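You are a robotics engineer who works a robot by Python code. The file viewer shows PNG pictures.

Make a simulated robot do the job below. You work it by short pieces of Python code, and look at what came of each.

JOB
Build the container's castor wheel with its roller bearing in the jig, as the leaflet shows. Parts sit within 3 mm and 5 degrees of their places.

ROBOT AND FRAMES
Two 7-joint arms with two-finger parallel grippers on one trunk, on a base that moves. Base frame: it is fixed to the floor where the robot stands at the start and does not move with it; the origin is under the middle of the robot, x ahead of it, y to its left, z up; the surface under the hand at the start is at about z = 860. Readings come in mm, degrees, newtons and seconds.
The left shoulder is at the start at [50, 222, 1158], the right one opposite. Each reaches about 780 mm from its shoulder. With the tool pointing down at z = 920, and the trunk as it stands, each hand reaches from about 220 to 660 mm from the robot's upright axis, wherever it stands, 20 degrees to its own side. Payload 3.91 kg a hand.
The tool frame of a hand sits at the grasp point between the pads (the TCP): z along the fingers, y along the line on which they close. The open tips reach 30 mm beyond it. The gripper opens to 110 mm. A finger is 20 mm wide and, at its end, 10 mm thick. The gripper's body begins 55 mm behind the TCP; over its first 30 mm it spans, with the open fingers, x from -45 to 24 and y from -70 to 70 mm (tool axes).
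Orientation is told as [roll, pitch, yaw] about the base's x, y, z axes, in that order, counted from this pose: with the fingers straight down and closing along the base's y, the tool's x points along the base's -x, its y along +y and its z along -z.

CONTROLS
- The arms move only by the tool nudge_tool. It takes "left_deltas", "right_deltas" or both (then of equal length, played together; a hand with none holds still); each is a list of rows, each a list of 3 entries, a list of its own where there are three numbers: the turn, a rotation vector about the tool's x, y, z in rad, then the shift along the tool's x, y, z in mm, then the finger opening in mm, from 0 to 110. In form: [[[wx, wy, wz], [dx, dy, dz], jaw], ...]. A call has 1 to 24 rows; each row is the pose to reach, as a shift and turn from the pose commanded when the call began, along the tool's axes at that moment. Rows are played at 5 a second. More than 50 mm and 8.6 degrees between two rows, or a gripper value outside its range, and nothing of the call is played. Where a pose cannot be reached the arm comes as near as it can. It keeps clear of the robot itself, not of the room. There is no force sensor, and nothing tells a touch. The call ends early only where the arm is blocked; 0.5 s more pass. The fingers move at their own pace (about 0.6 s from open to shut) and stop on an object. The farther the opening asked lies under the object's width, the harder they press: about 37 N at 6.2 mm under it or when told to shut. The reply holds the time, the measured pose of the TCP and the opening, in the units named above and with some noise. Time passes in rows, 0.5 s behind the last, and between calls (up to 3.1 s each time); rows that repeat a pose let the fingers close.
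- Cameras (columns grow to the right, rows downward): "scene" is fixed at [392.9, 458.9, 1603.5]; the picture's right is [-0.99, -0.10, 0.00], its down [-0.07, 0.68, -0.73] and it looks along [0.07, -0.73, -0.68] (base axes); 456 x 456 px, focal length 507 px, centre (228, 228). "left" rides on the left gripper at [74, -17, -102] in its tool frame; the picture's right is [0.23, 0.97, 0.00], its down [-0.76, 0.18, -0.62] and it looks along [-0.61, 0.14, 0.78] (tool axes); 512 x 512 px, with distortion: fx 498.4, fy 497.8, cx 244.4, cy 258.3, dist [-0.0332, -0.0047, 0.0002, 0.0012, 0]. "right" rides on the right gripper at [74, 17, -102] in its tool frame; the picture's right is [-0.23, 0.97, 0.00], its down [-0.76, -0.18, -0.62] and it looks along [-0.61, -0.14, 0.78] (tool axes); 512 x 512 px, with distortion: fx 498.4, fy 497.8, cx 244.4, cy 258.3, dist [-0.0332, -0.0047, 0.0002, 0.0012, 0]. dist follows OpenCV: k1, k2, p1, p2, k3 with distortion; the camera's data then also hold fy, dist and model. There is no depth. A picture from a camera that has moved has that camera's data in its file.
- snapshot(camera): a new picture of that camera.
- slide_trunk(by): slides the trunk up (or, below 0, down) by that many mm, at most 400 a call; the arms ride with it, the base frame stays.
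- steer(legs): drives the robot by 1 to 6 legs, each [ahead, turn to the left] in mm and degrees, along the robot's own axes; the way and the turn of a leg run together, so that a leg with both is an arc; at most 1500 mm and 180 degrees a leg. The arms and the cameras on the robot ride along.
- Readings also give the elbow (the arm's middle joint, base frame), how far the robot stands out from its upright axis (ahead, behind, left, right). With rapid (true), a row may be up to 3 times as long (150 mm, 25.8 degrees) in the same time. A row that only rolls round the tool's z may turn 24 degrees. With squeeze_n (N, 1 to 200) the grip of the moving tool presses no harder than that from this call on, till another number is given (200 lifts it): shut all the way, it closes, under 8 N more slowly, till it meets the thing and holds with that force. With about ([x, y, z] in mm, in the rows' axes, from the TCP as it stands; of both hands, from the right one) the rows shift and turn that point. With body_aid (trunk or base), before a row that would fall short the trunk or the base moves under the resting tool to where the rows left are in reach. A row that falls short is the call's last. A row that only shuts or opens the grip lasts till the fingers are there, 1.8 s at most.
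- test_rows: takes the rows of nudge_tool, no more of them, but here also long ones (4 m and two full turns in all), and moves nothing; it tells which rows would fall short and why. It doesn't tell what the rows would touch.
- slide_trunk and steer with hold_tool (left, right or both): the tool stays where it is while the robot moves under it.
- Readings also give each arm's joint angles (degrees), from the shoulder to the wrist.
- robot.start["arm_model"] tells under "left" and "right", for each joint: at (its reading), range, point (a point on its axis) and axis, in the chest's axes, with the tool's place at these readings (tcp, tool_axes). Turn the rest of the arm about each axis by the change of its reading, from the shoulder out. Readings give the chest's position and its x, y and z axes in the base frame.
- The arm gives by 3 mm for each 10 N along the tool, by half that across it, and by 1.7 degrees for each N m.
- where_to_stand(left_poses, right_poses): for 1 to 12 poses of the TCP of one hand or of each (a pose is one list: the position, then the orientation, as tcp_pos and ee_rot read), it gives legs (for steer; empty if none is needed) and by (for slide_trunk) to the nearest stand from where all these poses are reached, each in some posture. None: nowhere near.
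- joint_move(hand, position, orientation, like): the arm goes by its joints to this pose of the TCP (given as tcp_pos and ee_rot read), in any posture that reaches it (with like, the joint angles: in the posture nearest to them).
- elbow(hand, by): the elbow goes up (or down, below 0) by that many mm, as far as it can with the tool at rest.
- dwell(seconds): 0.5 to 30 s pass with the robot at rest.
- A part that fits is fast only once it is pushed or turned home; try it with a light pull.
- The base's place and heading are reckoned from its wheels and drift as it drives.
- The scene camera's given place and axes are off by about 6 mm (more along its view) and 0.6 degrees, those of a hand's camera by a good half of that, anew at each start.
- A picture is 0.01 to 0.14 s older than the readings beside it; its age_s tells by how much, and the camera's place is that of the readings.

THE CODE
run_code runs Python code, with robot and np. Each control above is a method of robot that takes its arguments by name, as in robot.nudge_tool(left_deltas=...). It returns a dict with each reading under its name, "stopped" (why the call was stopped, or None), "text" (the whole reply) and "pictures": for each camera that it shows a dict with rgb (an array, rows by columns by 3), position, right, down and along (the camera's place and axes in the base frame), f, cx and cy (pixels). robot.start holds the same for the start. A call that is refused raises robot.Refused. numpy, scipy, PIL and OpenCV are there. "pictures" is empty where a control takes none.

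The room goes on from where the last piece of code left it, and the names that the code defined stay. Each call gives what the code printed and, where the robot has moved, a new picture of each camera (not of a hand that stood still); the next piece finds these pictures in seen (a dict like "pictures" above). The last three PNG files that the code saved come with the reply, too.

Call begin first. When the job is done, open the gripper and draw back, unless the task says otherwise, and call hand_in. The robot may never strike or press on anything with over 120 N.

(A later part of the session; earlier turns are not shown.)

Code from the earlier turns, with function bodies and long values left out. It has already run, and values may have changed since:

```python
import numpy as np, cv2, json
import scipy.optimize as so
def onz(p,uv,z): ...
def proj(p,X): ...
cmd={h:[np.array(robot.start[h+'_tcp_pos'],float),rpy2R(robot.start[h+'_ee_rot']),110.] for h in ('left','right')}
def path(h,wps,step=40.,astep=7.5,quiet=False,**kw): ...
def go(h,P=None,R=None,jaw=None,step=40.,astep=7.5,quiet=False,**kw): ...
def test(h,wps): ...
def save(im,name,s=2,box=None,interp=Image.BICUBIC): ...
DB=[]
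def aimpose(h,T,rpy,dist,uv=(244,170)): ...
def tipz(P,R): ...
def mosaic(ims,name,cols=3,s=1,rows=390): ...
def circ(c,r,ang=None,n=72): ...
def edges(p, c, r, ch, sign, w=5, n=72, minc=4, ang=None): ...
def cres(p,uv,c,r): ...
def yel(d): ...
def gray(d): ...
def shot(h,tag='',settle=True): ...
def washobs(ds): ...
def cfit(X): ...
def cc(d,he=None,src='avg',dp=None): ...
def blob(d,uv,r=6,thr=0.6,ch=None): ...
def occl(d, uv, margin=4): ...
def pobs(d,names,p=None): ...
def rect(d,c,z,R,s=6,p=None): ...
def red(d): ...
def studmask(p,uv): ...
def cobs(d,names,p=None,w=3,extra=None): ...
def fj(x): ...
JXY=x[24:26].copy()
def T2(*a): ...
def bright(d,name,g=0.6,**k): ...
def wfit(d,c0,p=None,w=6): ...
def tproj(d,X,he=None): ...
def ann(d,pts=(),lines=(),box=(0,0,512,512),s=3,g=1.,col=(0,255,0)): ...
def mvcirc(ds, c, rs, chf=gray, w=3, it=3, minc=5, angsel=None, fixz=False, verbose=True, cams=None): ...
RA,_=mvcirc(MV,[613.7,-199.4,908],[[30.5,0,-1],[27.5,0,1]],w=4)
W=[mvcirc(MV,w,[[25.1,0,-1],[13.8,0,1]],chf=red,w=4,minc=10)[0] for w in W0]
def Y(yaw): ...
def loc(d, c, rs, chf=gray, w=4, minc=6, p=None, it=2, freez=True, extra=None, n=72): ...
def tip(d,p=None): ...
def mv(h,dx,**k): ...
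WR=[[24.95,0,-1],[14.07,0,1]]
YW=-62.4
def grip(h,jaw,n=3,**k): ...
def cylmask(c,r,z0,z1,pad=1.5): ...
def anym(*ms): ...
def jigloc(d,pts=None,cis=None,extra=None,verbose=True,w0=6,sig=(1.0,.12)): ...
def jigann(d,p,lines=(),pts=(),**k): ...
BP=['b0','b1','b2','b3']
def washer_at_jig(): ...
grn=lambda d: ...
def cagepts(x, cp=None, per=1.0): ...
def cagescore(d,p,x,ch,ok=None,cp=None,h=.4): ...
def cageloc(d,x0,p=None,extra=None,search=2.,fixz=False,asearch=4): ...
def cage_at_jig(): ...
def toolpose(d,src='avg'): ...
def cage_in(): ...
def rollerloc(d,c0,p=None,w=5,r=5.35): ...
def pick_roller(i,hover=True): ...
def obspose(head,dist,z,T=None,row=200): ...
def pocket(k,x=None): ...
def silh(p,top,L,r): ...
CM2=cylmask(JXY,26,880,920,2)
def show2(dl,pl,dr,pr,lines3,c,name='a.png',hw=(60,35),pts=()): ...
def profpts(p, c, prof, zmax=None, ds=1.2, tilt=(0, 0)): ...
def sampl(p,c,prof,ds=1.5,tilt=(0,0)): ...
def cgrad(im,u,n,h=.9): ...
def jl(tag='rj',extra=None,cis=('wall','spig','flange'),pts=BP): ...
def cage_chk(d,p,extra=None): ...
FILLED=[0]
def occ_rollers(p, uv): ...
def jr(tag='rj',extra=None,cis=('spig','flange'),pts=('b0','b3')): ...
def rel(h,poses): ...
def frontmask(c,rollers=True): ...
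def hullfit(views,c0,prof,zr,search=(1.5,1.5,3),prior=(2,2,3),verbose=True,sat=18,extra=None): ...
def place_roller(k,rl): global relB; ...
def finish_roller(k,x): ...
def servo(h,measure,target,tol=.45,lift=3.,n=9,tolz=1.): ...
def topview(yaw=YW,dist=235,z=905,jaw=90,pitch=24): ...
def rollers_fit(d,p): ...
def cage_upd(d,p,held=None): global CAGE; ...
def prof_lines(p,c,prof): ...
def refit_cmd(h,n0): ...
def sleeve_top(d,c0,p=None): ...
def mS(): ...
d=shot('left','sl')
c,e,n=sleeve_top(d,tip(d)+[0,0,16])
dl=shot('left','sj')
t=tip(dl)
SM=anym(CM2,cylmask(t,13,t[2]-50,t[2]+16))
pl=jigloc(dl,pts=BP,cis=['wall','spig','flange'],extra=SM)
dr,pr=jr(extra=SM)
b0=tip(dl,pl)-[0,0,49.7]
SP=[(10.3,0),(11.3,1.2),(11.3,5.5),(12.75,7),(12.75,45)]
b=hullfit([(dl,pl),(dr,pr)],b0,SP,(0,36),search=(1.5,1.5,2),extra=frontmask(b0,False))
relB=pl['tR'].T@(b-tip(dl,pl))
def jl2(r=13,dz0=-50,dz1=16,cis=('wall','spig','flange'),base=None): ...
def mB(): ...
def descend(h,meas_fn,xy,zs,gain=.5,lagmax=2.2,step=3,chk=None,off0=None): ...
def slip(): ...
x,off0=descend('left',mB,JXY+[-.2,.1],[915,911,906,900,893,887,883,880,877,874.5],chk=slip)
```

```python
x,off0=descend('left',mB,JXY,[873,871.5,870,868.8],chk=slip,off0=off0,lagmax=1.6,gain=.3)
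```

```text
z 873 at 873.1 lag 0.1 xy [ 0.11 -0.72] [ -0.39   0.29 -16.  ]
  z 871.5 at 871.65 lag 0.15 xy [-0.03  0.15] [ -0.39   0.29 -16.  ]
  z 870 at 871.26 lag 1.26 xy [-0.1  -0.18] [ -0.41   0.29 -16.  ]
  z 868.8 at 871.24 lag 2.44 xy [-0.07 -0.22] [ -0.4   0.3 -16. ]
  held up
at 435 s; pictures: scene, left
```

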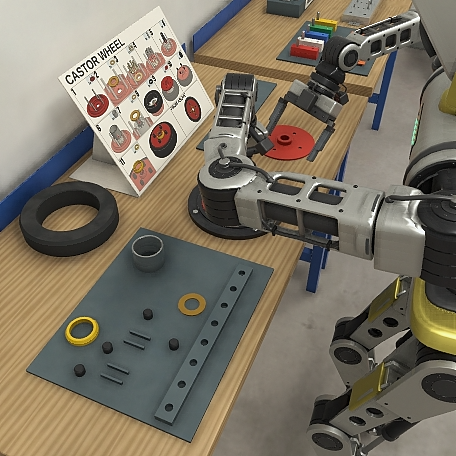

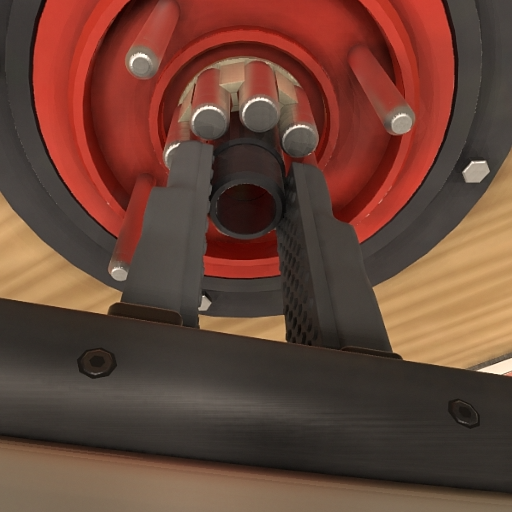

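```python
mv('left',[0,0,2],quiet=True);grip('left',32,2);mv('left',[0,0,45],step=10,quiet=True,jaw=32);grip('left',80,2)
CM3=anym(CM2,cylmask(JXY,13,900,938))
dl,pl=jl(extra=CM3);dr,pr=jr(extra=CM3)
c,e,n=sleeve_top(dl,np.r_[JXY,936.9],pl);print('sleeve',c[:2]-JXY,e,n);xr=rollers_fit(dl,pl)
show2(dl,pl,dr,pr,[lambda p:np.vstack([proj(p,circ(np.r_[pocket(j),917],5,n=16)) for j in FILLED]),lambda p:proj(p,circ(c,8.5,n=30))],np.r_[JXY,910],hw=(100,70))
```

```text
jaw 32.5 t 436.2
jaw 80.3 t 438.6
sleeve [ 0.52 -0.08] 0.076 49
   0 [ 0.31 -0.19] 0.086 41
   7 [ 1.05 -0.31] 0.047 25
   6 [ 0.43 -0.8 ] 0.075 20
   1 [0.15 0.34] 0.035 40
   5 [ 0.27 -0.47] 0.11 41
   4 [-0.47 -0.43] 0.049 41
   3 [ 0.07 -0.33] 0.033 41
   2 [ 0.25 -0.07] 0.028 41
by rollers [-0.24 -0.  ] 4.979000737315636 0.78172355382452
at 439 s; pictures: scene, left, a.png
```

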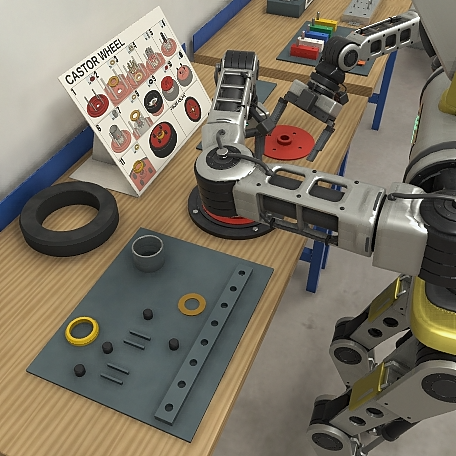

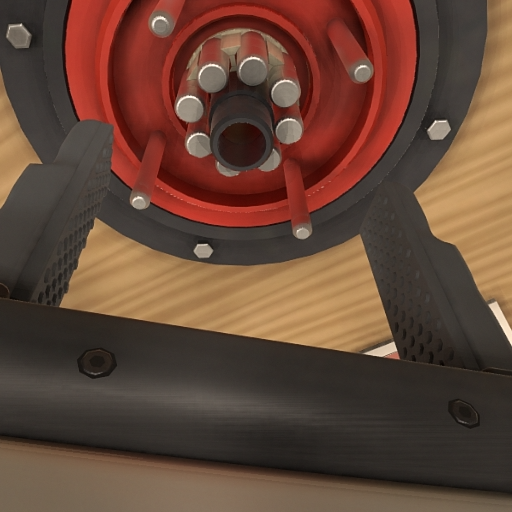

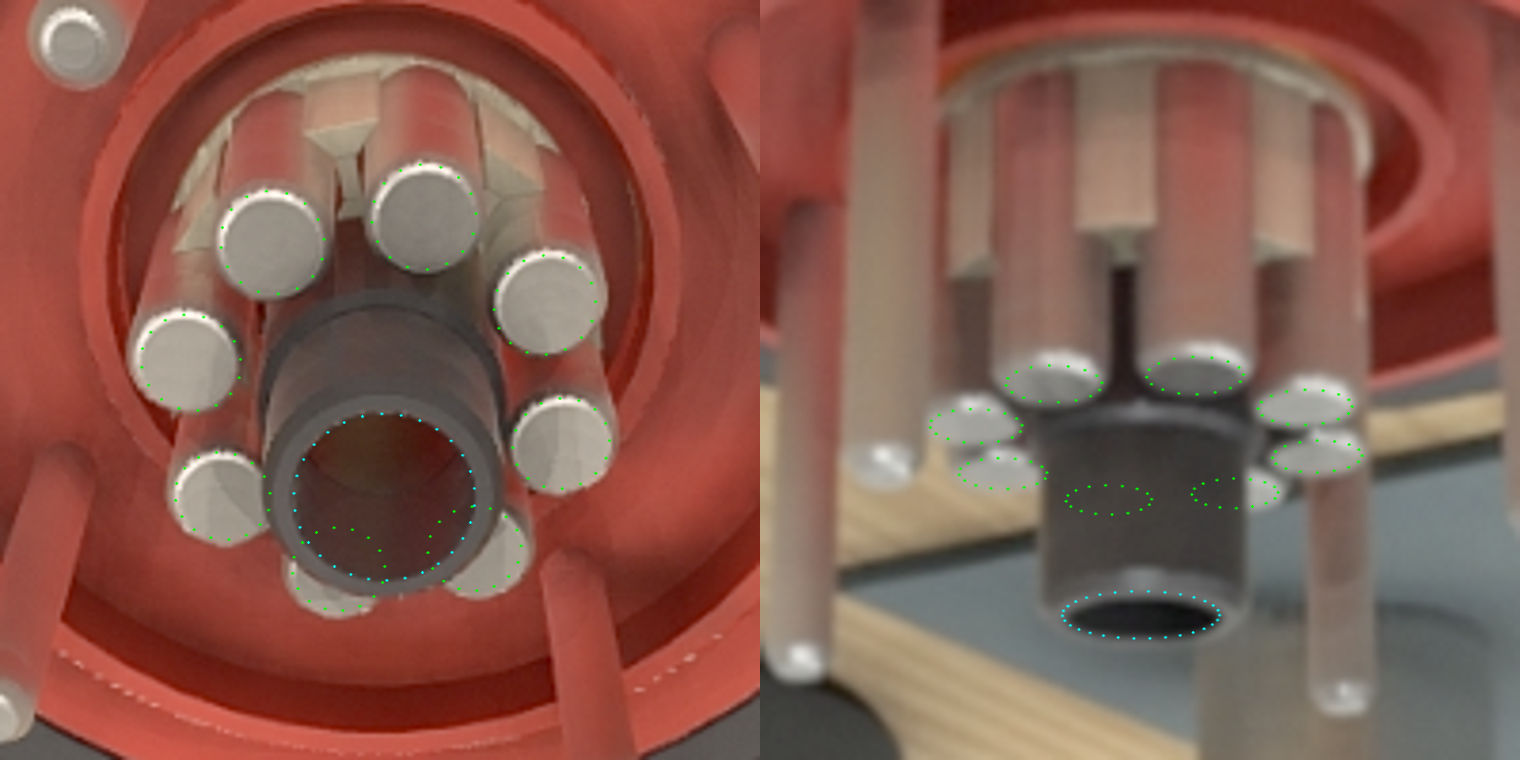

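```python
path('left',[(np.r_[cmd['left'][0][:2],1010],None),(np.r_[RA[:2],1010],Y(YW),76),(np.r_[RA[:2],955],None,None,12)],step=35)
d=shot('left','ra');p=cc(d)
RR_=[[29.6,0,-1],[27.0,0,1]]
c,e,n=loc(d,RA,RR_,gray,w=4,minc=5);print(c,e,n,c-tip(d))
for r,_,sg in RR_:
    uv,a=edges(p,c,r,gray(d),sg,w=3,minc=5);print(cfit(onz(p,uv[~occl(d,uv)],c[2])))
save(ann(d,[],[proj(p,circ(c,r,n=50)) for r in(27,29.6)]+[proj(p,circ(np.r_[c[:2],866.8],r,n=50)) for r in(26.2,30.3)],box=(120,10,370,260),s=5,g=.6),'a.png',1)
```

```text
left pos [ 614.2 -202.3  954.7] rot [  0.1   0.  -62.3] jaw 76.0 | err [-0.16 -2.43 -0.3 ] [ 0.05 -0.09  0.1 ] t 442.3
[ 615.09 -198.77  911.3 ] 0.124 143 [  0.54   1.93 -13.73]
(array([ 615.  , -198.57]), np.float64(29.598382437140003))
(array([ 615.24, -199.  ]), np.float64(26.903505311683162))
at 443 s; pictures: scene, left, a.png
```

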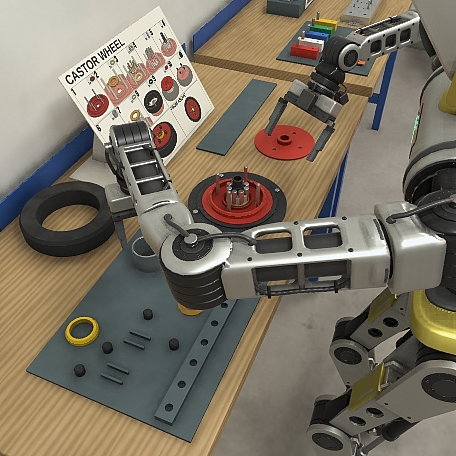

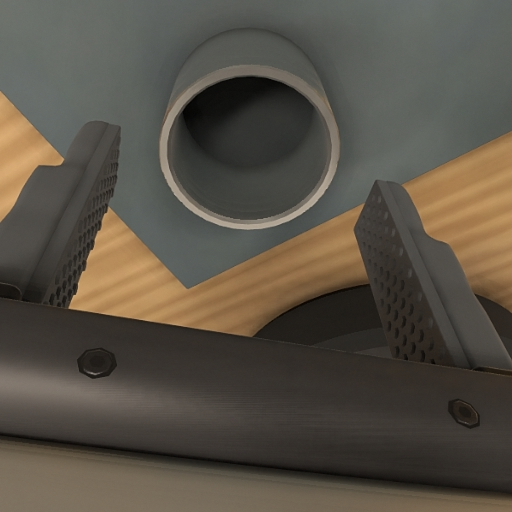

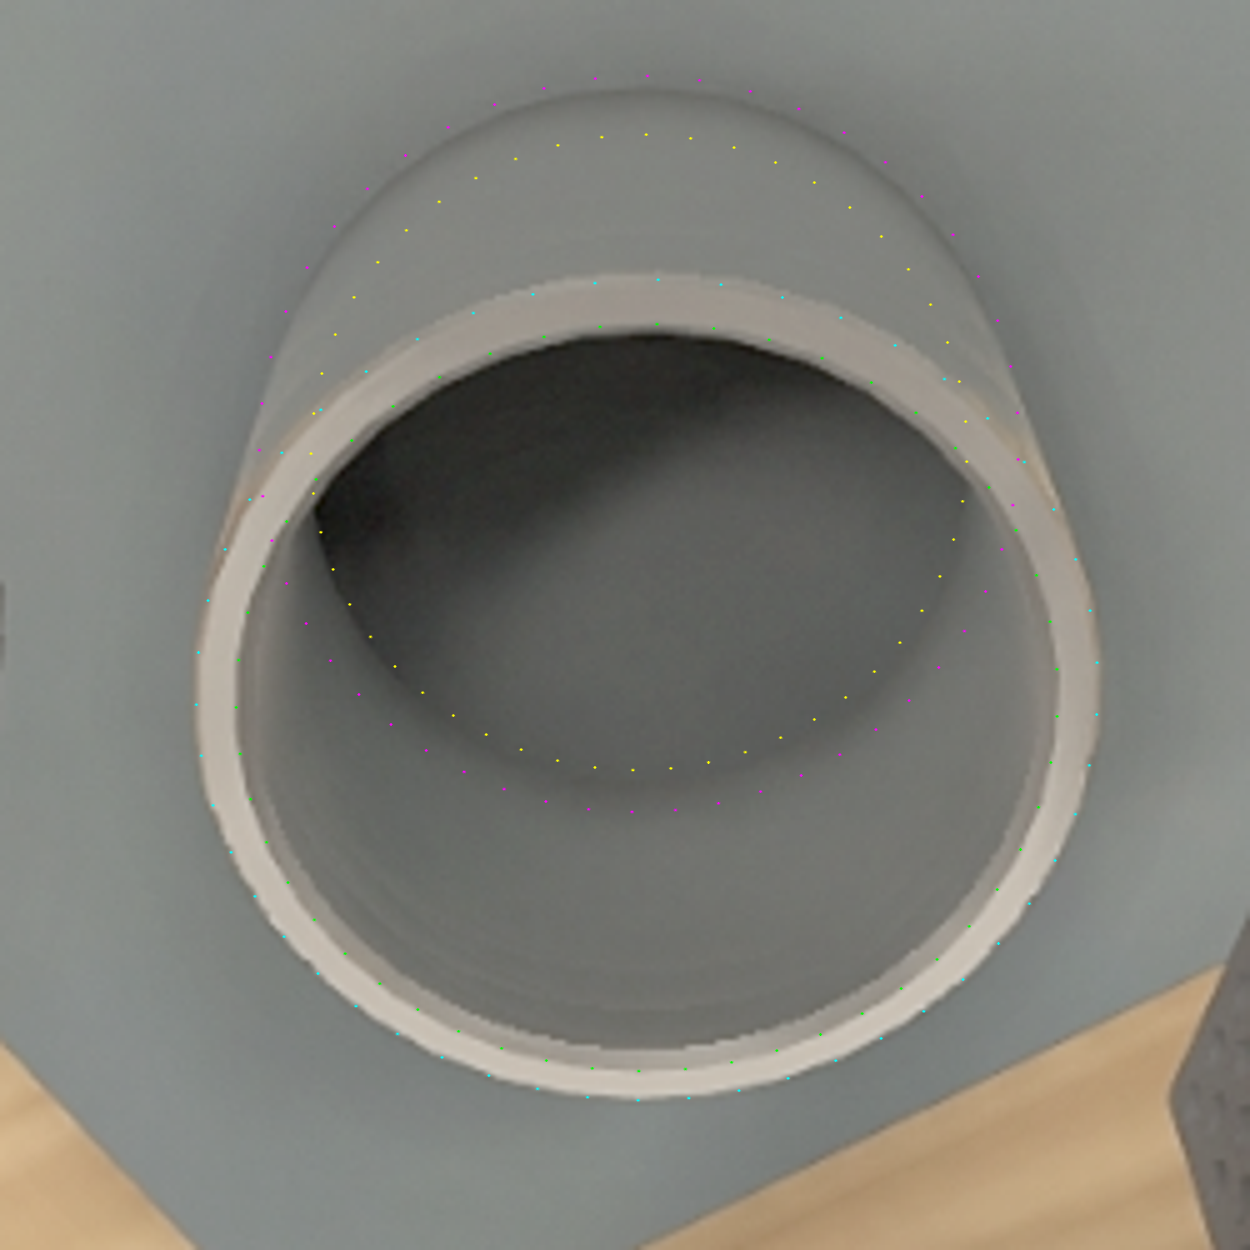

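```python
RR_=[[29.55,0,-1],[27.0,0,1]]
mv('left',c-tip(d)-[0,0,20],step=8,quiet=True)
def mR():
    d=shot('left','ra');c,e,n=loc(d,tip(d)+[0,0,20],RR_,gray,w=6,minc=5);print(c,e,n);assert n>50;return tip(d)-c
x=servo('left',mR,[0,0,-20],tol=.7,n=3,tolz=2)
assert np.linalg.norm(x[:2])<1.5
grip('left',0,squeeze_n=25)
path('left',[(cmd['left'][0]+[0,0,10],None,None,5),(np.r_[cmd['left'][0][:2],1015],None,None,20),(np.r_[JXY,1015],None),(np.r_[JXY,985],None,None,6)],step=30)
dl=shot('left','raj');t=tip(dl);SM=anym(CM3,cylmask(t,30,t[2]-25,t[2]+21))
pl=jigloc(dl,pts=BP,cis=['spig','flange','wall'],extra=SM);dr,pr=jr(extra=SM)
c,e,n=loc(dl,tip(dl,pl)+[0,0,20],RR_,gray,w=5,minc=5,p=pl);print('top',c[:2]-JXY,c[2],e,n,pl['tR'].T@(c-tip(dl,pl)))
b0=c-[0,0,44]
RAP=[(29.4,0),(30,.6),(30,43)]
b=hullfit([(dl,pl),(dr,pr)],b0,RAP,(0,22),search=(1.5,1.5,2),extra=frontmask(b0,False));print(b[:2]-JXY,pl['tR'].T@(b-tip(dl,pl)))
show2(dl,pl,dr,pr,[lambda p:sampl(p,b,RAP,4)[0],lambda p:proj(p,circ(c,27,n=40))],b+[0,0,20],hw=(140,85))
```

```text
[ 615.01 -198.29  910.67] 0.116 138
   err [ 0.26 -0.07 -1.2 ]
jaw 58.8 t 446.0
left pos [ 458.6 -392.2  985.8] rot [  0.2   0.  -62.3] jaw 58.8 | err [-0.31 -0.49  0.8 ] [ 0.09 -0.18  0.1 ] t 450.5
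  jig dp [-0.49 -0.76  0.5  -0.    0.03  0.03] {'b2': [0.3, -0.0]} {'spig': (25, 0.05), 'flange': (25, 0.04), 'wall': (46, 0.11)}
top [-0.7 -0.1] 976.2731223674783 0.106 83 [  0.57   0.06 -20.25]
  hull [ 459.02 -393.04  931.38] moved [ 0.81 -1.23 -0.89] [0.77 0.75] [175, 124]
[ 0.11 -1.33] [-0.9   0.15 24.64]
at 451 s; pictures: scene, left, a.png
```

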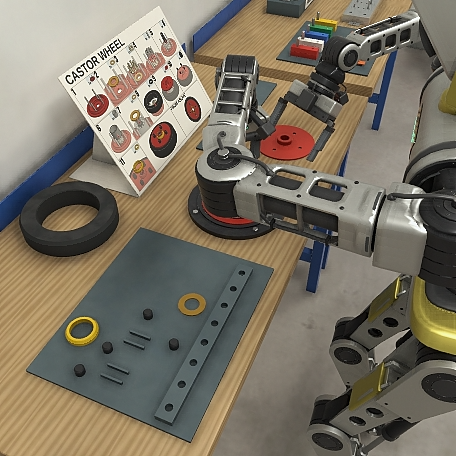

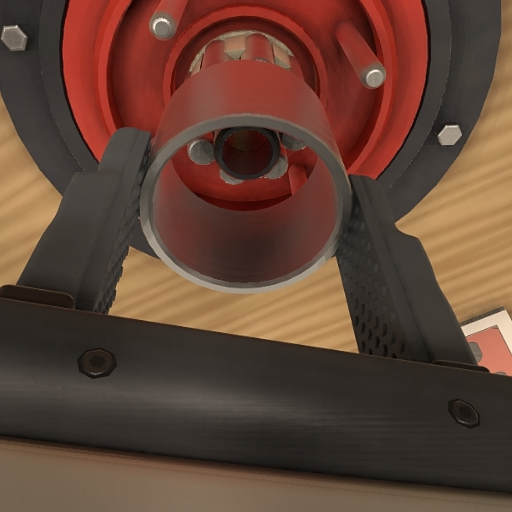

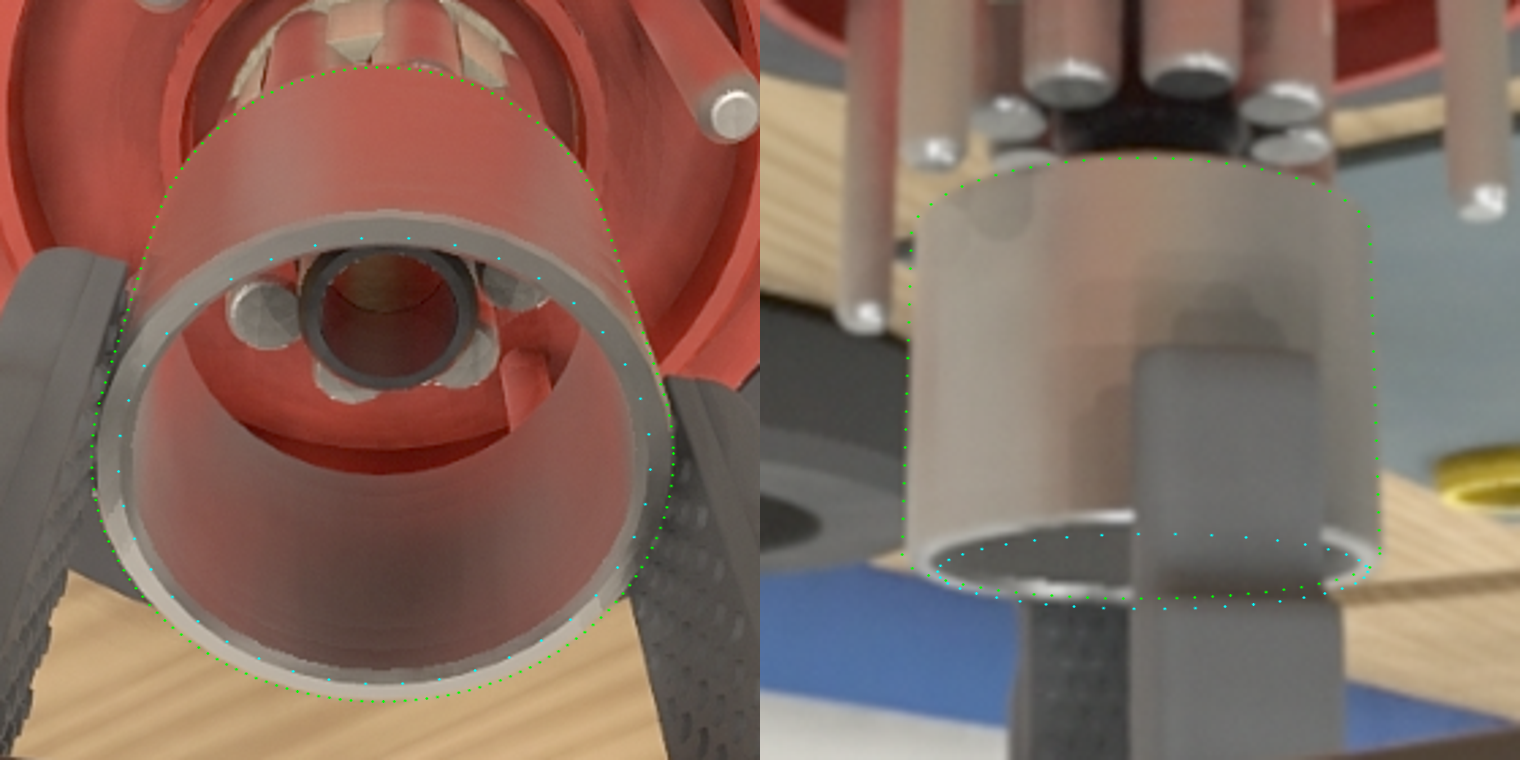

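```python
for r in(29.9,30.1,30.3,30.5):
    print(r,end='');bb=hullfit([(dl,pl),(dr,pr)],b,[(r-.6,0),(r,.6),(r,42)],(0,36),search=(1,1,1.5),extra=frontmask(b0,False),sat=40)
for z in(973,973.5,974,974.5):
    out=[]
    for r,sg in((29.9,-1),(27.3,1)):
        uv,a=edges(pl,np.r_[b[:2],z],r,gray(dl),sg,w=3,minc=4);cc_,r_=cfit(onz(pl,uv[~occl(dl,uv)],z));out+=[cc_-JXY,round(r_,2)]
    print(z,out)
```

```text
29.9  hull [ 458.87 -392.7   930.82] moved [-0.15  0.34 -0.56] [0.54 0.61] [181, 155]
30.1  hull [ 458.88 -392.83  931.21] moved [-0.14  0.21 -0.17] [0.54 0.6 ] [182, 156]
30.3  hull [ 458.95 -392.99  931.42] moved [-0.07  0.05  0.03] [0.53 0.58] [184, 156]
30.5  hull [ 458.91 -393.12  931.67] moved [-0.11 -0.08  0.29] [0.5  0.54] [185, 157]
973 [array([ 0.54, -1.72]), np.float64(30.26), array([ 0.85, -2.05]), np.float64(27.57)]
973.5 [array([ 0.32, -1.47]), np.float64(30.14), array([ 0.64, -1.88]), np.float64(27.41)]
974 [array([ 0.18, -1.19]), np.float64(30.07), array([ 0.42, -1.69]), np.float64(27.26)]
974.5 [array([ 0.  , -0.93]), np.float64(29.92), array([ 0.21, -1.44]), np.float64(27.13)]
at 451 s; pictures: none, as the robot has not moved
```

```python
b=np.array([458.9,-392.85,931.2]);relB=pl['tR'].T@(b-tip(dl,pl));print(relB)
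def mB():
    d,p=jl2(30,-25,19,base=CM3);return tip(d,p)+p['tR']@relB
RR_=[[30.05,0,-1],[27.25,0,1]]
def slip():
    d=DB[-1];c,e,n=loc(d,tip(d)+[0,0,18],RR_,gray,w=5,minc=4,freez=False);return cc(d)['tR'].T@(c-tip(d))
x=servo('left',mB,np.r_[JXY+[-.05,-.1],919.5]);print(slip())
x,off0=descend('left',mB,JXY+[-.05,-.1],[917,914.5,911,905,898,891,886,883,880.5],chk=slip,lagmax=1.8)
```

```text
[-0.67  0.13 24.82]
   err [ -0.1    1.01 -11.82]
   err [0.09 1.39 1.44]
   err [ 0.09  0.03 -0.73]
[ -0.89   0.36 -18.  ]
  z 917 at 917.18 lag 0.18 xy [0.1  0.94] [ -0.89   0.4  -18.  ]
  z 914.5 at 914.37 lag -0.13 xy [-0.85 -0.29] [ -0.89   0.33 -18.  ]
  z 911 at 910.4 lag -0.6 xy [ 0.03 -0.27] [ -0.91   0.35 -18.  ]
  z 905 at 905.13 lag 0.13 xy [ 0.01 -0.4 ] [ -0.91   0.35 -18.  ]
  z 898 at 897.67 lag -0.33 xy [0.02 0.51] [ -0.92   0.33 -18.  ]
  z 891 at 890.7 lag -0.3 xy [-0.54 -0.34] [ -1.     0.23 -18.  ]
  z 886 at 885.6 lag -0.4 xy [-0.12 -0.3 ] [ -1.     0.22 -18.  ]
  z 883 at 882.8 lag -0.2 xy [-0.03 -0.24] [ -0.89   0.3  -18.  ]
  z 880.5 at 880.04 lag -0.46 xy [-0.1   0.69] [ -0.89   0.31 -18.  ]
at 466 s; pictures: scene, left
```

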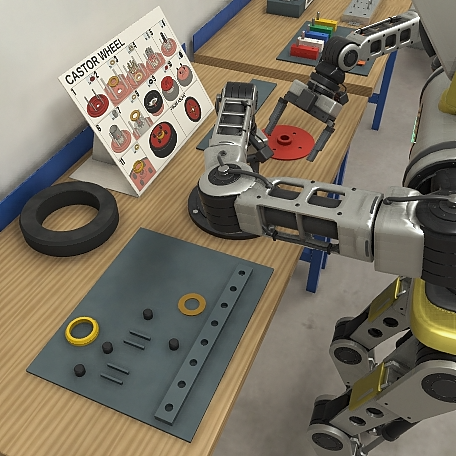

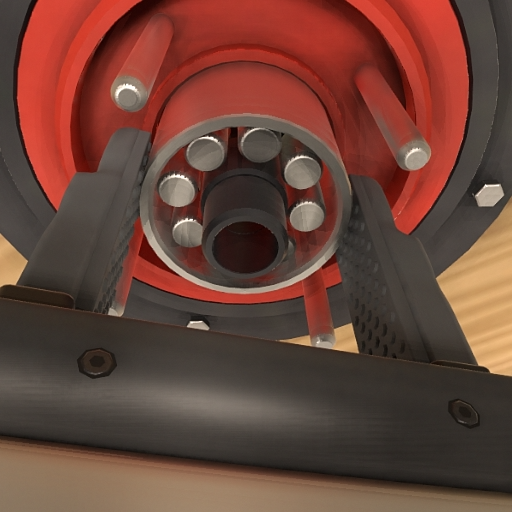

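```python
x,off0=descend('left',mB,JXY,[878.8,877.4,876,874.8],chk=slip,off0=off0,lagmax=1.6,gain=.5)
```

```text
z 878.8 at 878.02 lag -0.78 xy [0.15 0.02] [ -0.9   0.3 -18. ]
  z 877.4 at 877.43 lag 0.03 xy [0.28 0.03] [ -0.87   0.31 -18.  ]
  z 876 at 877.41 lag 1.41 xy [ 0.39 -0.69] [ -0.87   0.32 -18.  ]
  z 874.8 at 877.39 lag 2.59 xy [ 0.38 -0.7 ] [ -0.88   0.31 -18.  ]
  held up
at 470 s; pictures: scene
```

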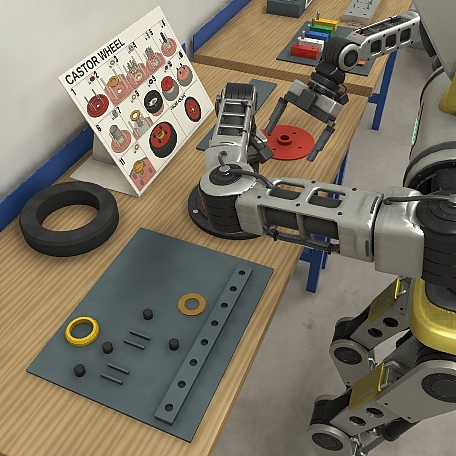

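```python
go('left',np.r_[cmd['left'][0][:2],877.9+off0],quiet=True)
for i in range(6):
    x=mB();e=JXY-x[:2];print(x[:2]-JXY,x[2])
    if np.linalg.norm(e)<.4:break
    mv('left',np.r_[e*.6,0],quiet=True)
grip('left',68,2);mv('left',[0,0,70],step=10,quiet=True);grip('left',90,2)
CM4=anym(cylmask(JXY,30.3,877,920.3,2),cylmask(JXY,13,900,938))
dl,pl=jl(extra=CM4);dr,pr=jr(extra=CM4)
SLc,e,n=sleeve_top(dl,np.r_[JXY,936.9],pl);print('sleeve',SLc[:2]-JXY,e,n)
RAc,e,n=loc(dl,np.r_[JXY,920],RR_,gray,w=4,minc=4,p=pl,extra=cylmask(JXY,12,920,938));print('race',RAc[:2]-JXY,RAc[2],e,n)
show2(dl,pl,dr,pr,[lambda p:proj(p,circ(RAc,27.25,n=40)),lambda p:proj(p,circ(SLc,8.5,n=30))],np.r_[JXY,910],hw=(110,80))
```

```text
[ 0.25 -0.09] 877.5332313451302
jaw 67.6 t 471.7
jaw 89.6 t 474.3
sleeve [ 0.51 -0.23] 0.115 49
race [ 0.57 -0.38] 920.0086689111218 0.117 143
at 475 s; pictures: scene, left, a.png
```

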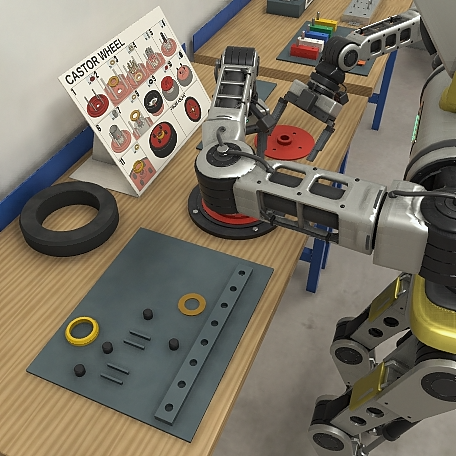

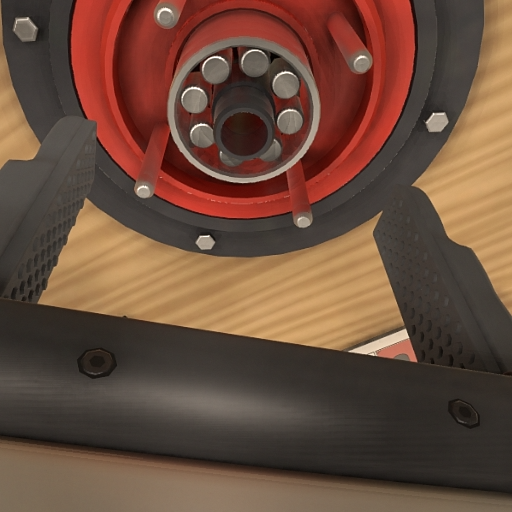

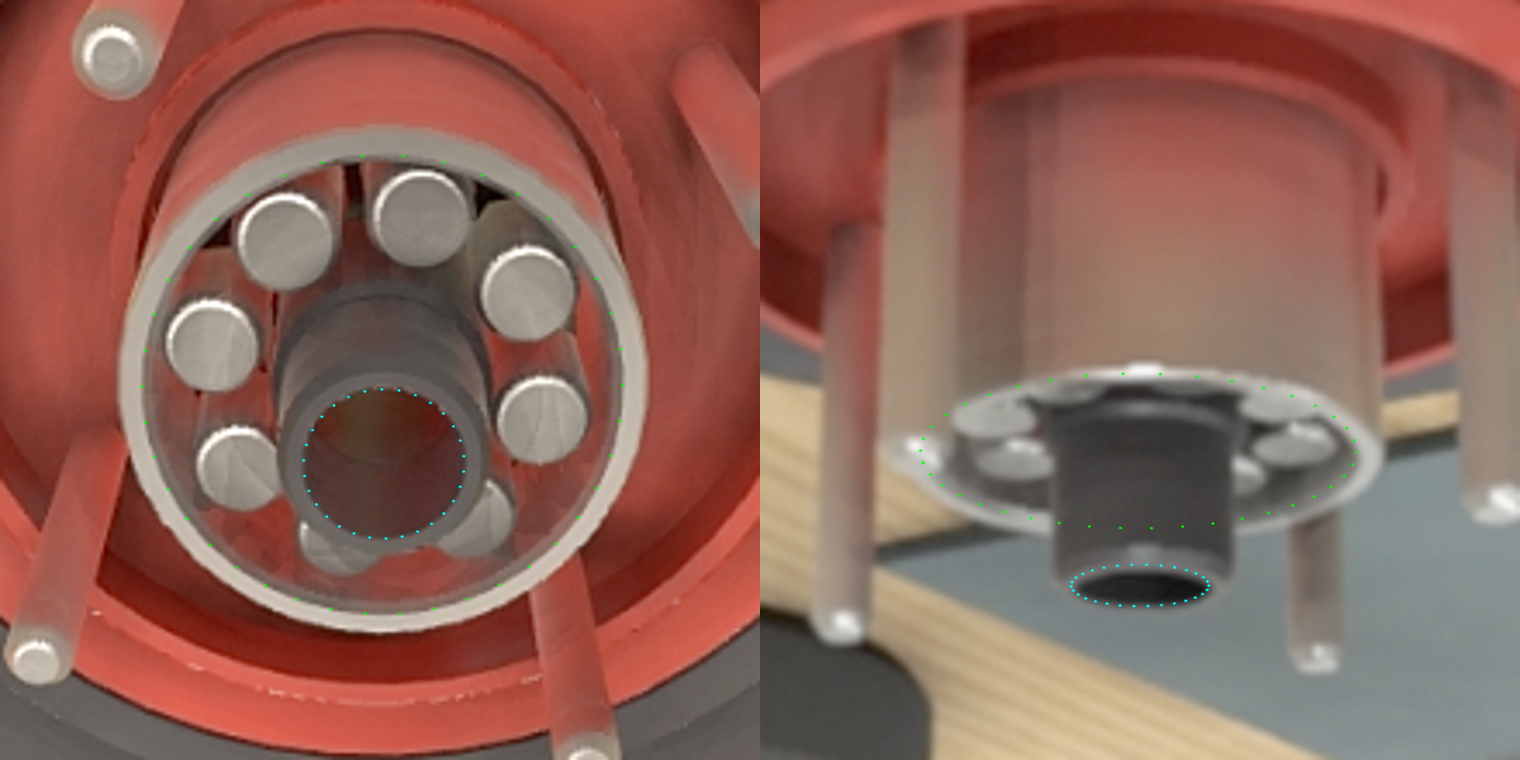

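```python
path('left',[(np.r_[W[1][:2],1005],None,62),(np.r_[W[1][:2],950],None,None,20),(np.r_[W[1][:2],914],None,None,10)],step=30)
d=shot('left','w');c,e,n=loc(d,W[1],WR,red,w=9,minc=10);print(c,e,n,c-tip(d))
```

```text
left pos [ 514.8 -100.3  913.7] rot [  0.1   0.  -62.3] jaw 62.1 | err [-0.36  1.3  -0.3 ] [ 0.05 -0.09  0.1 ] t 478.6
[ 515.82 -100.95  870.49] 0.053 145 [  0.62  -0.2  -13.52]
at 479 s; pictures: scene, left
```

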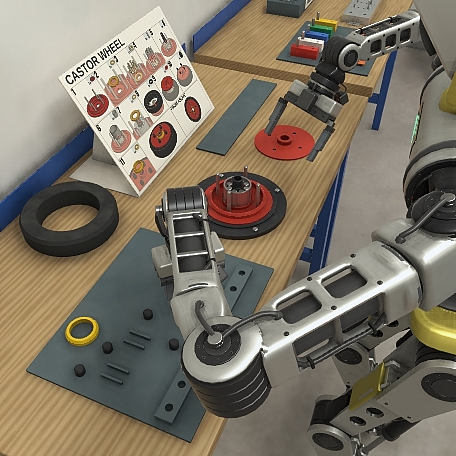

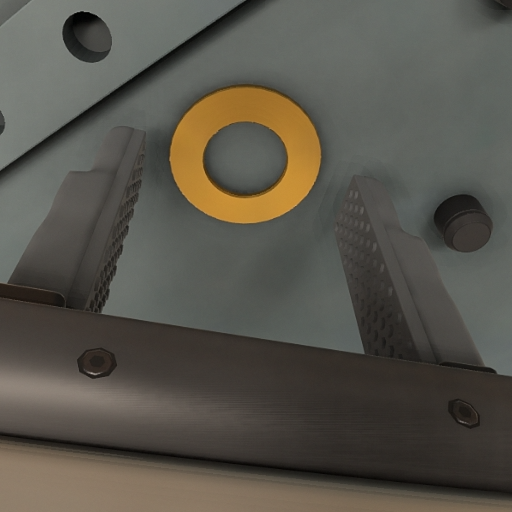

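```python
mv('left',c-tip(d)-[0,0,0],step=6,quiet=True)
for i in range(4):
    d=shot('left','w');c,e,n=loc(d,tip(d)+[0,0,2],WR,red,w=9,minc=10);r_=c-tip(d);print(e,n,r_)
    if r_[2]>3.05:break
    mv('left',np.r_[r_[:2]*.5,-(3.4-r_[2])],quiet=True)
assert np.linalg.norm(r_[:2])<1.5
grip('left',0,squeeze_n=15)
path('left',[(cmd['left'][0]+[0,0,15],None,None,8),(np.r_[cmd['left'][0][:2],990],None,None,20),(np.r_[JXY,990],None),(np.r_[JXY,972],None,None,6)],step=30)
dl=shot('left','wj');t=tip(dl);SM=anym(CM4,cylmask(t,25,t[2],t[2]+4))
pl=jigloc(dl,pts=BP,cis=['spig','flange','wall'],extra=SM);dr,pr=jr(extra=SM)
c,e,n=loc(dl,tip(dl,pl)+[0,0,3.4],WR,yel,w=5,minc=6,p=pl);print('washer',c[:2]-JXY,c[2],e,n,pl['tR'].T@(c-tip(dl,pl)))
show2(dl,pl,dr,pr,[lambda p:proj(p,circ(c,24.95,n=50)),lambda p:proj(p,circ(c,14.07,n=30))],c,hw=(110,70))
```

```text
0.057 145 [ 0.27  1.14 -0.86]
0.055 145 [-0.65 -0.07  3.19]
jaw 49.5 t 482.9
left pos [ 458.6 -392.1  972.7] rot [  0.1  -0.1 -62.3] jaw 49.5 | err [-0.31 -0.39  0.7 ] [-0.04 -0.13  0.1 ] t 487.0
  jig dp [ 0.09 -0.94  0.42  0.04  0.12  0.06] {'b2': [0.5, -0.1], 'b3': [-0.0, 0.0]} {'spig': (27, 0.06), 'flange': (34, 0.04), 'wall': (41, 0.14)}
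washer [ 0.22 -0.77] 945.8913979691519 0.05 86 [ 0.16  0.25 -3.22]
at 488 s; pictures: scene, left, a.png
```

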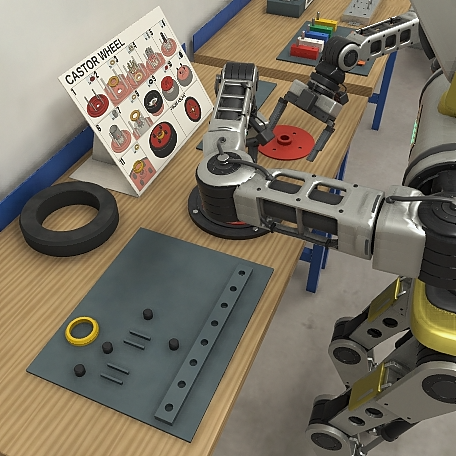

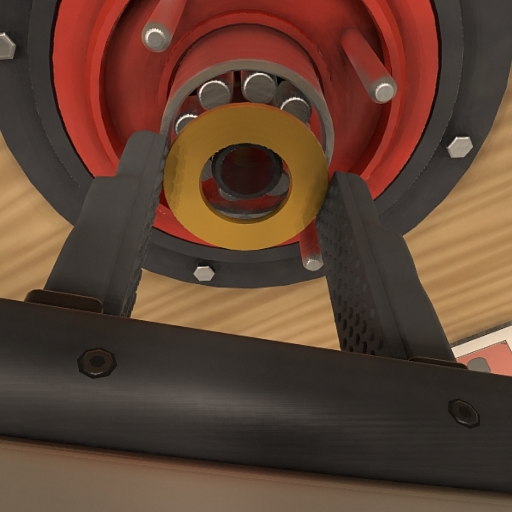

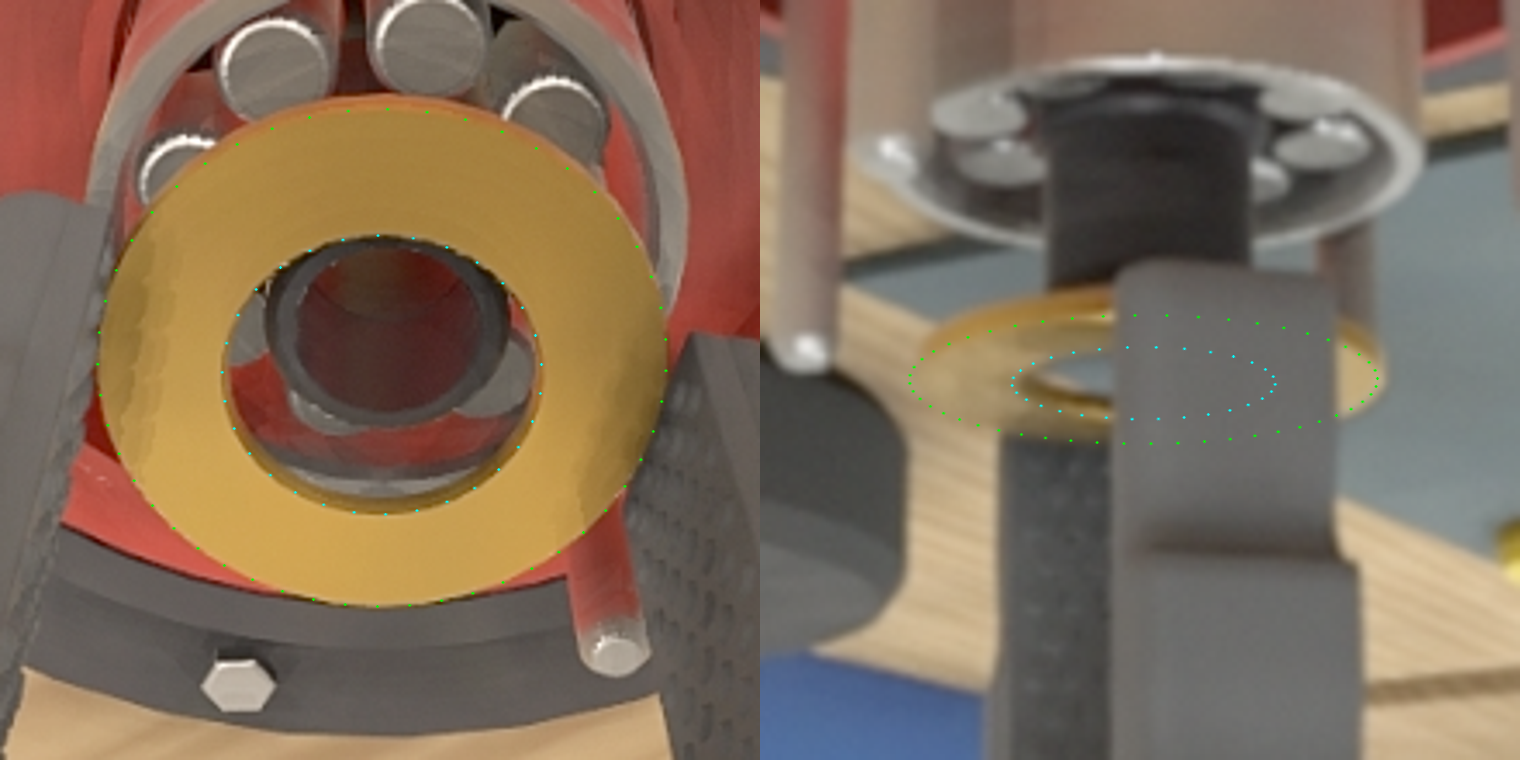

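```python
relB=pl['tR'].T@(c-tip(dl,pl))
def mB():
    d,p=jl2(25,0,4,base=CM4);return tip(d,p)+p['tR']@relB
TG=JXY+[.35,-.2]
x,off0=descend('left',mB,TG,[941,934,927],gain=.7)
x=servo('left',mB,np.r_[TG,924.0],tol=.4,tolz=.6)
assert np.linalg.norm(x[:2]-TG)<.8
grip('left',56,2);mv('left',[0,0,55],step=10,quiet=True);grip('left',90,2)
dl,pl=jl(extra=CM4);dr,pr=jr(extra=CM4)
c,e,n=loc(dl,np.r_[JXY,919.8],WR,yel,w=5,minc=6,p=pl,extra=cylmask(JXY,11.3,921,938,1));print('washer',c[:2]-JXY,c[2],e,n)
show2(dl,pl,dr,pr,[lambda p:proj(p,circ(c,24.95,n=40))],np.r_[JXY,915],hw=(110,70))
```

```text
z 941 at 940.71 lag -0.29 xy [-0.2   0.38] 
  z 934 at 933.18 lag -0.82 xy [ 0.25 -1.21] 
  z 927 at 926.54 lag -0.46 xy [-0.6   0.31] 
   err [ 0.57 -0.26 -2.62]
   err [ 0.02 -0.27  0.05]
jaw 56.2 t 495.0
jaw 90.4 t 497.4
washer [0.24 0.3 ] 920.0519665802188 0.05 107
at 498 s; pictures: scene, left, a.png
```

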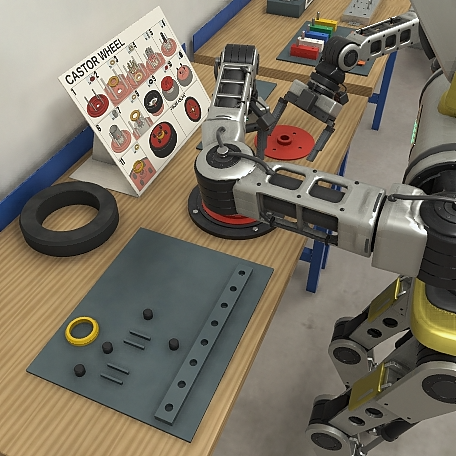

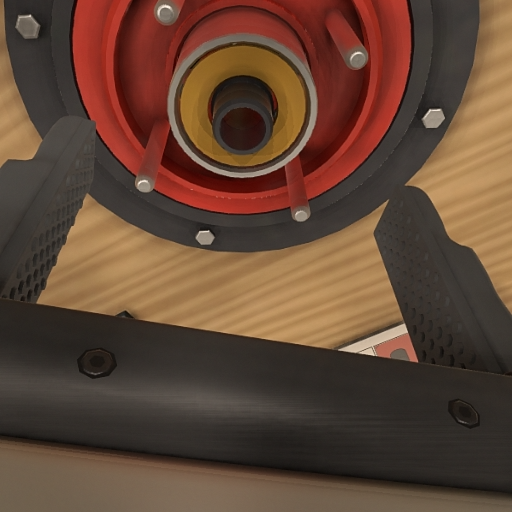

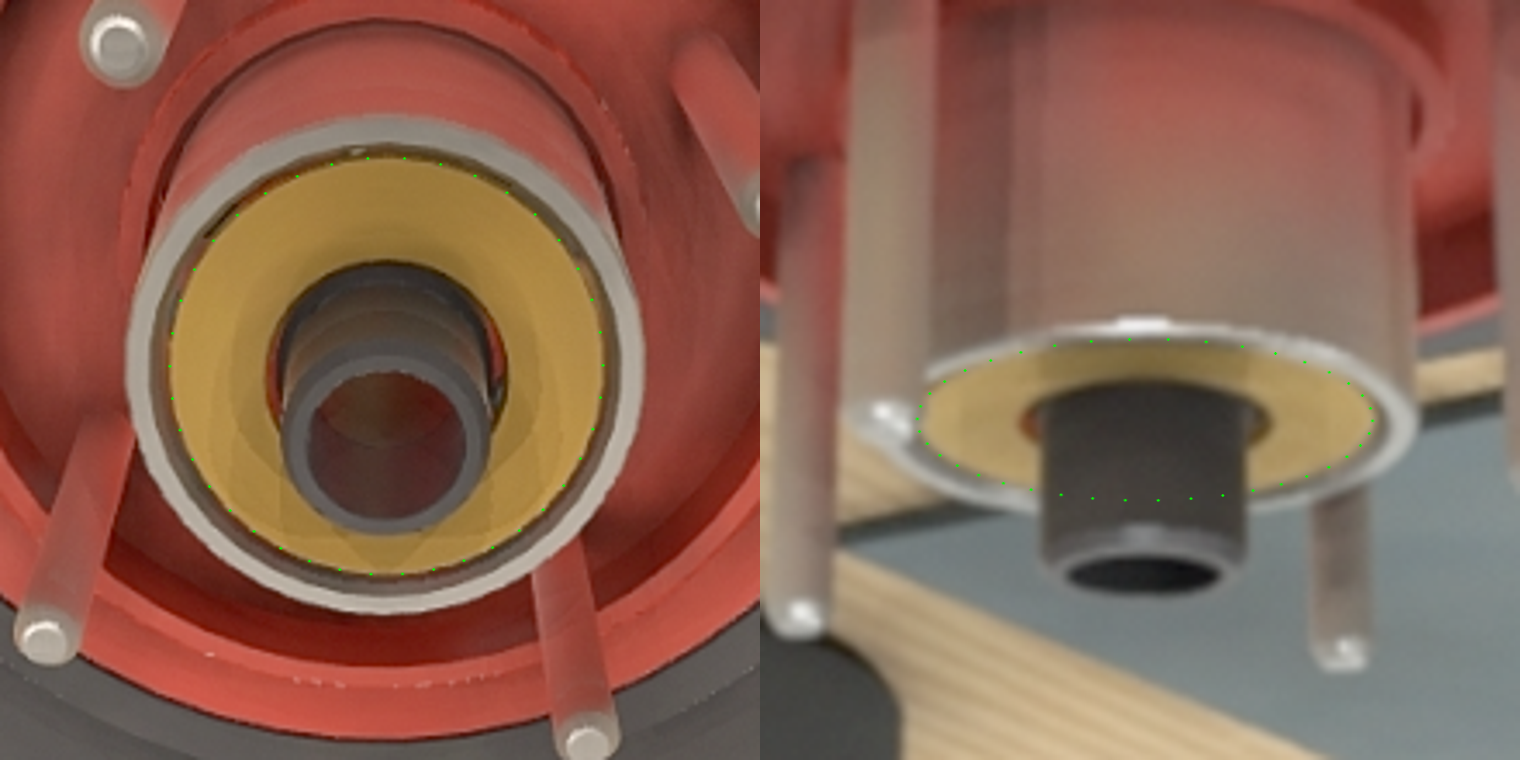

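```python
TY=np.array([812,-305,885.])
V=[aimpose('left',TY,r,d_,uv) for r,d_,uv in[([0,-12,-35],400,(244,170)),([0,-12,-65],380,(244,170)),([0,-15,-5],400,(244,170))]]
for P,R in V: print(P,tipz(P,R))
t=test('left',V);n0=len(DB)
if 'every' in t['text']:
    go('left',np.r_[cmd['left'][0][:2]+[0,40],1050],jaw=110,quiet=True)
    for P,R in V:
        go('left',P,R,quiet=True);d=shot('left','tyre')
    mosaic(DB[n0:],'m.png')
```

```text
[ 664.83 -233.67 1105.73] 1074.3074101355753
[ 727.55 -180.29 1090.48] 1059.0515828745704
[ 637.59 -315.82 1096.98] 1065.411717676492
every row is in reach
at 506 s; pictures: scene, left, m.png
```

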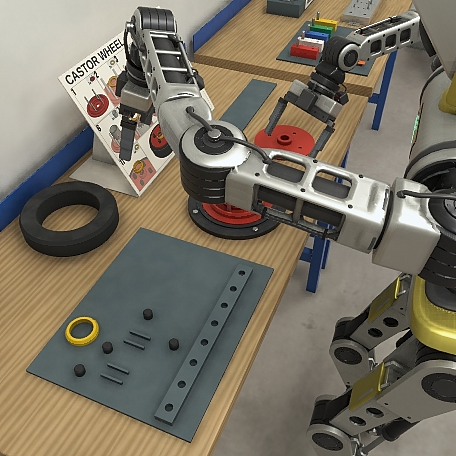

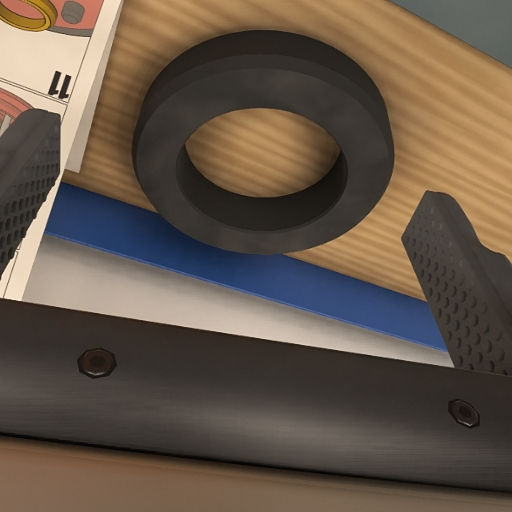

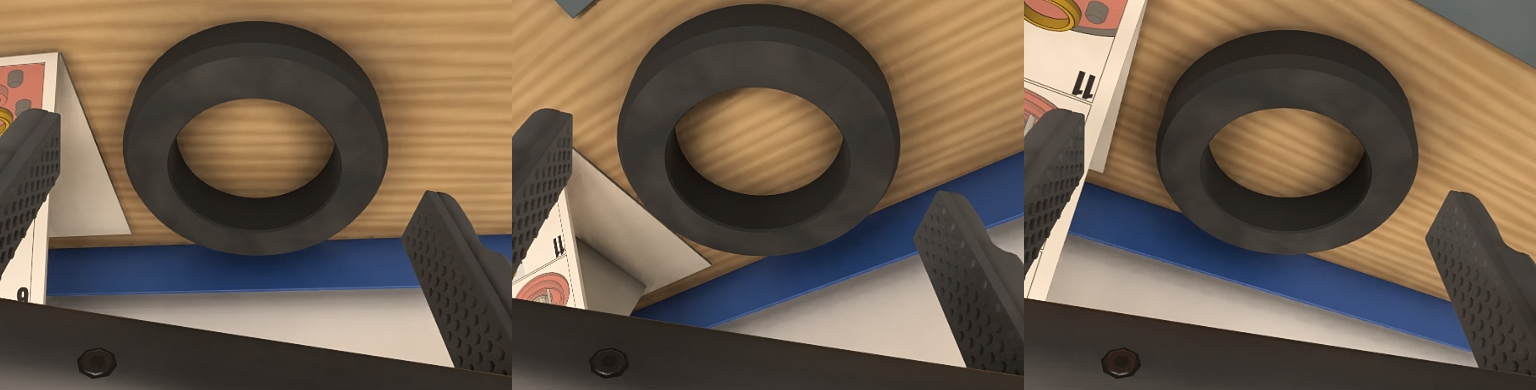

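```python
TV=DB[-3:]
def contours(d,c):
    p=cc(d);f=d['rgb'].astype(float);m=((f[...,0]<85)&(np.abs(f[...,0]-f[...,2])<22)).astype(np.uint8);m[occl(d,None,1)>0]=0
    m=cv2.morphologyEx(m,cv2.MORPH_OPEN,np.ones((3,3),np.uint8))
    cs,hi=cv2.findContours(m,cv2.RETR_CCOMP,cv2.CHAIN_APPROX_NONE);ar=[cv2.contourArea(x) for x in cs];i=int(np.argmax(ar))
    ch=[j for j in range(len(cs)) if hi[0,j,3]==i];j=max(ch,key=lambda j:ar[j])
    return cs[i][::4,0].astype(float),cs[j][::3,0].astype(float)
CT=[contours(d,TY) for d in TV]
def ft(x):
    cx,cy,z0,z1,ri,ro,ch=x;out=[]
    for d,(o,i) in zip(TV,CT):
        p=cc(d)
        out.append(np.maximum(cres(p,i,[cx,cy,z0],ri),cres(p,i,[cx,cy,z1],ri)))
        out.append(np.min([cres(p,o,[cx,cy,z],r) for z,r in[(z0,ro-ch),(z0+ch,ro),((z0+z1)/2,ro),(z1-ch,ro),(z1,ro-ch)]],0))
    return np.concatenate(out)
s=so.least_squares(ft,[812,-305,862,905,63,100,6],loss='cauchy',f_scale=.5);print(s.x,np.median(np.abs(s.fun)))
TX=s.x
save(np.hstack([ann(d,[],[proj(cc(d),circ([TX[0],TX[1],z],r,n=60)) for z,r in[(TX[2],TX[4]),(TX[3],TX[4]),(TX[3]-TX[6],TX[5]),(TX[2]+TX[6],TX[5])]],box=(95,0,405,270),s=2.5,g=.5) for d in TV[:2]]),'a.png',1)
```

```text
[ 804.82 -292.6   861.69  900.91   64.81   98.89    3.3 ] 0.37270560893959725
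at 506 s; pictures: a.png
```

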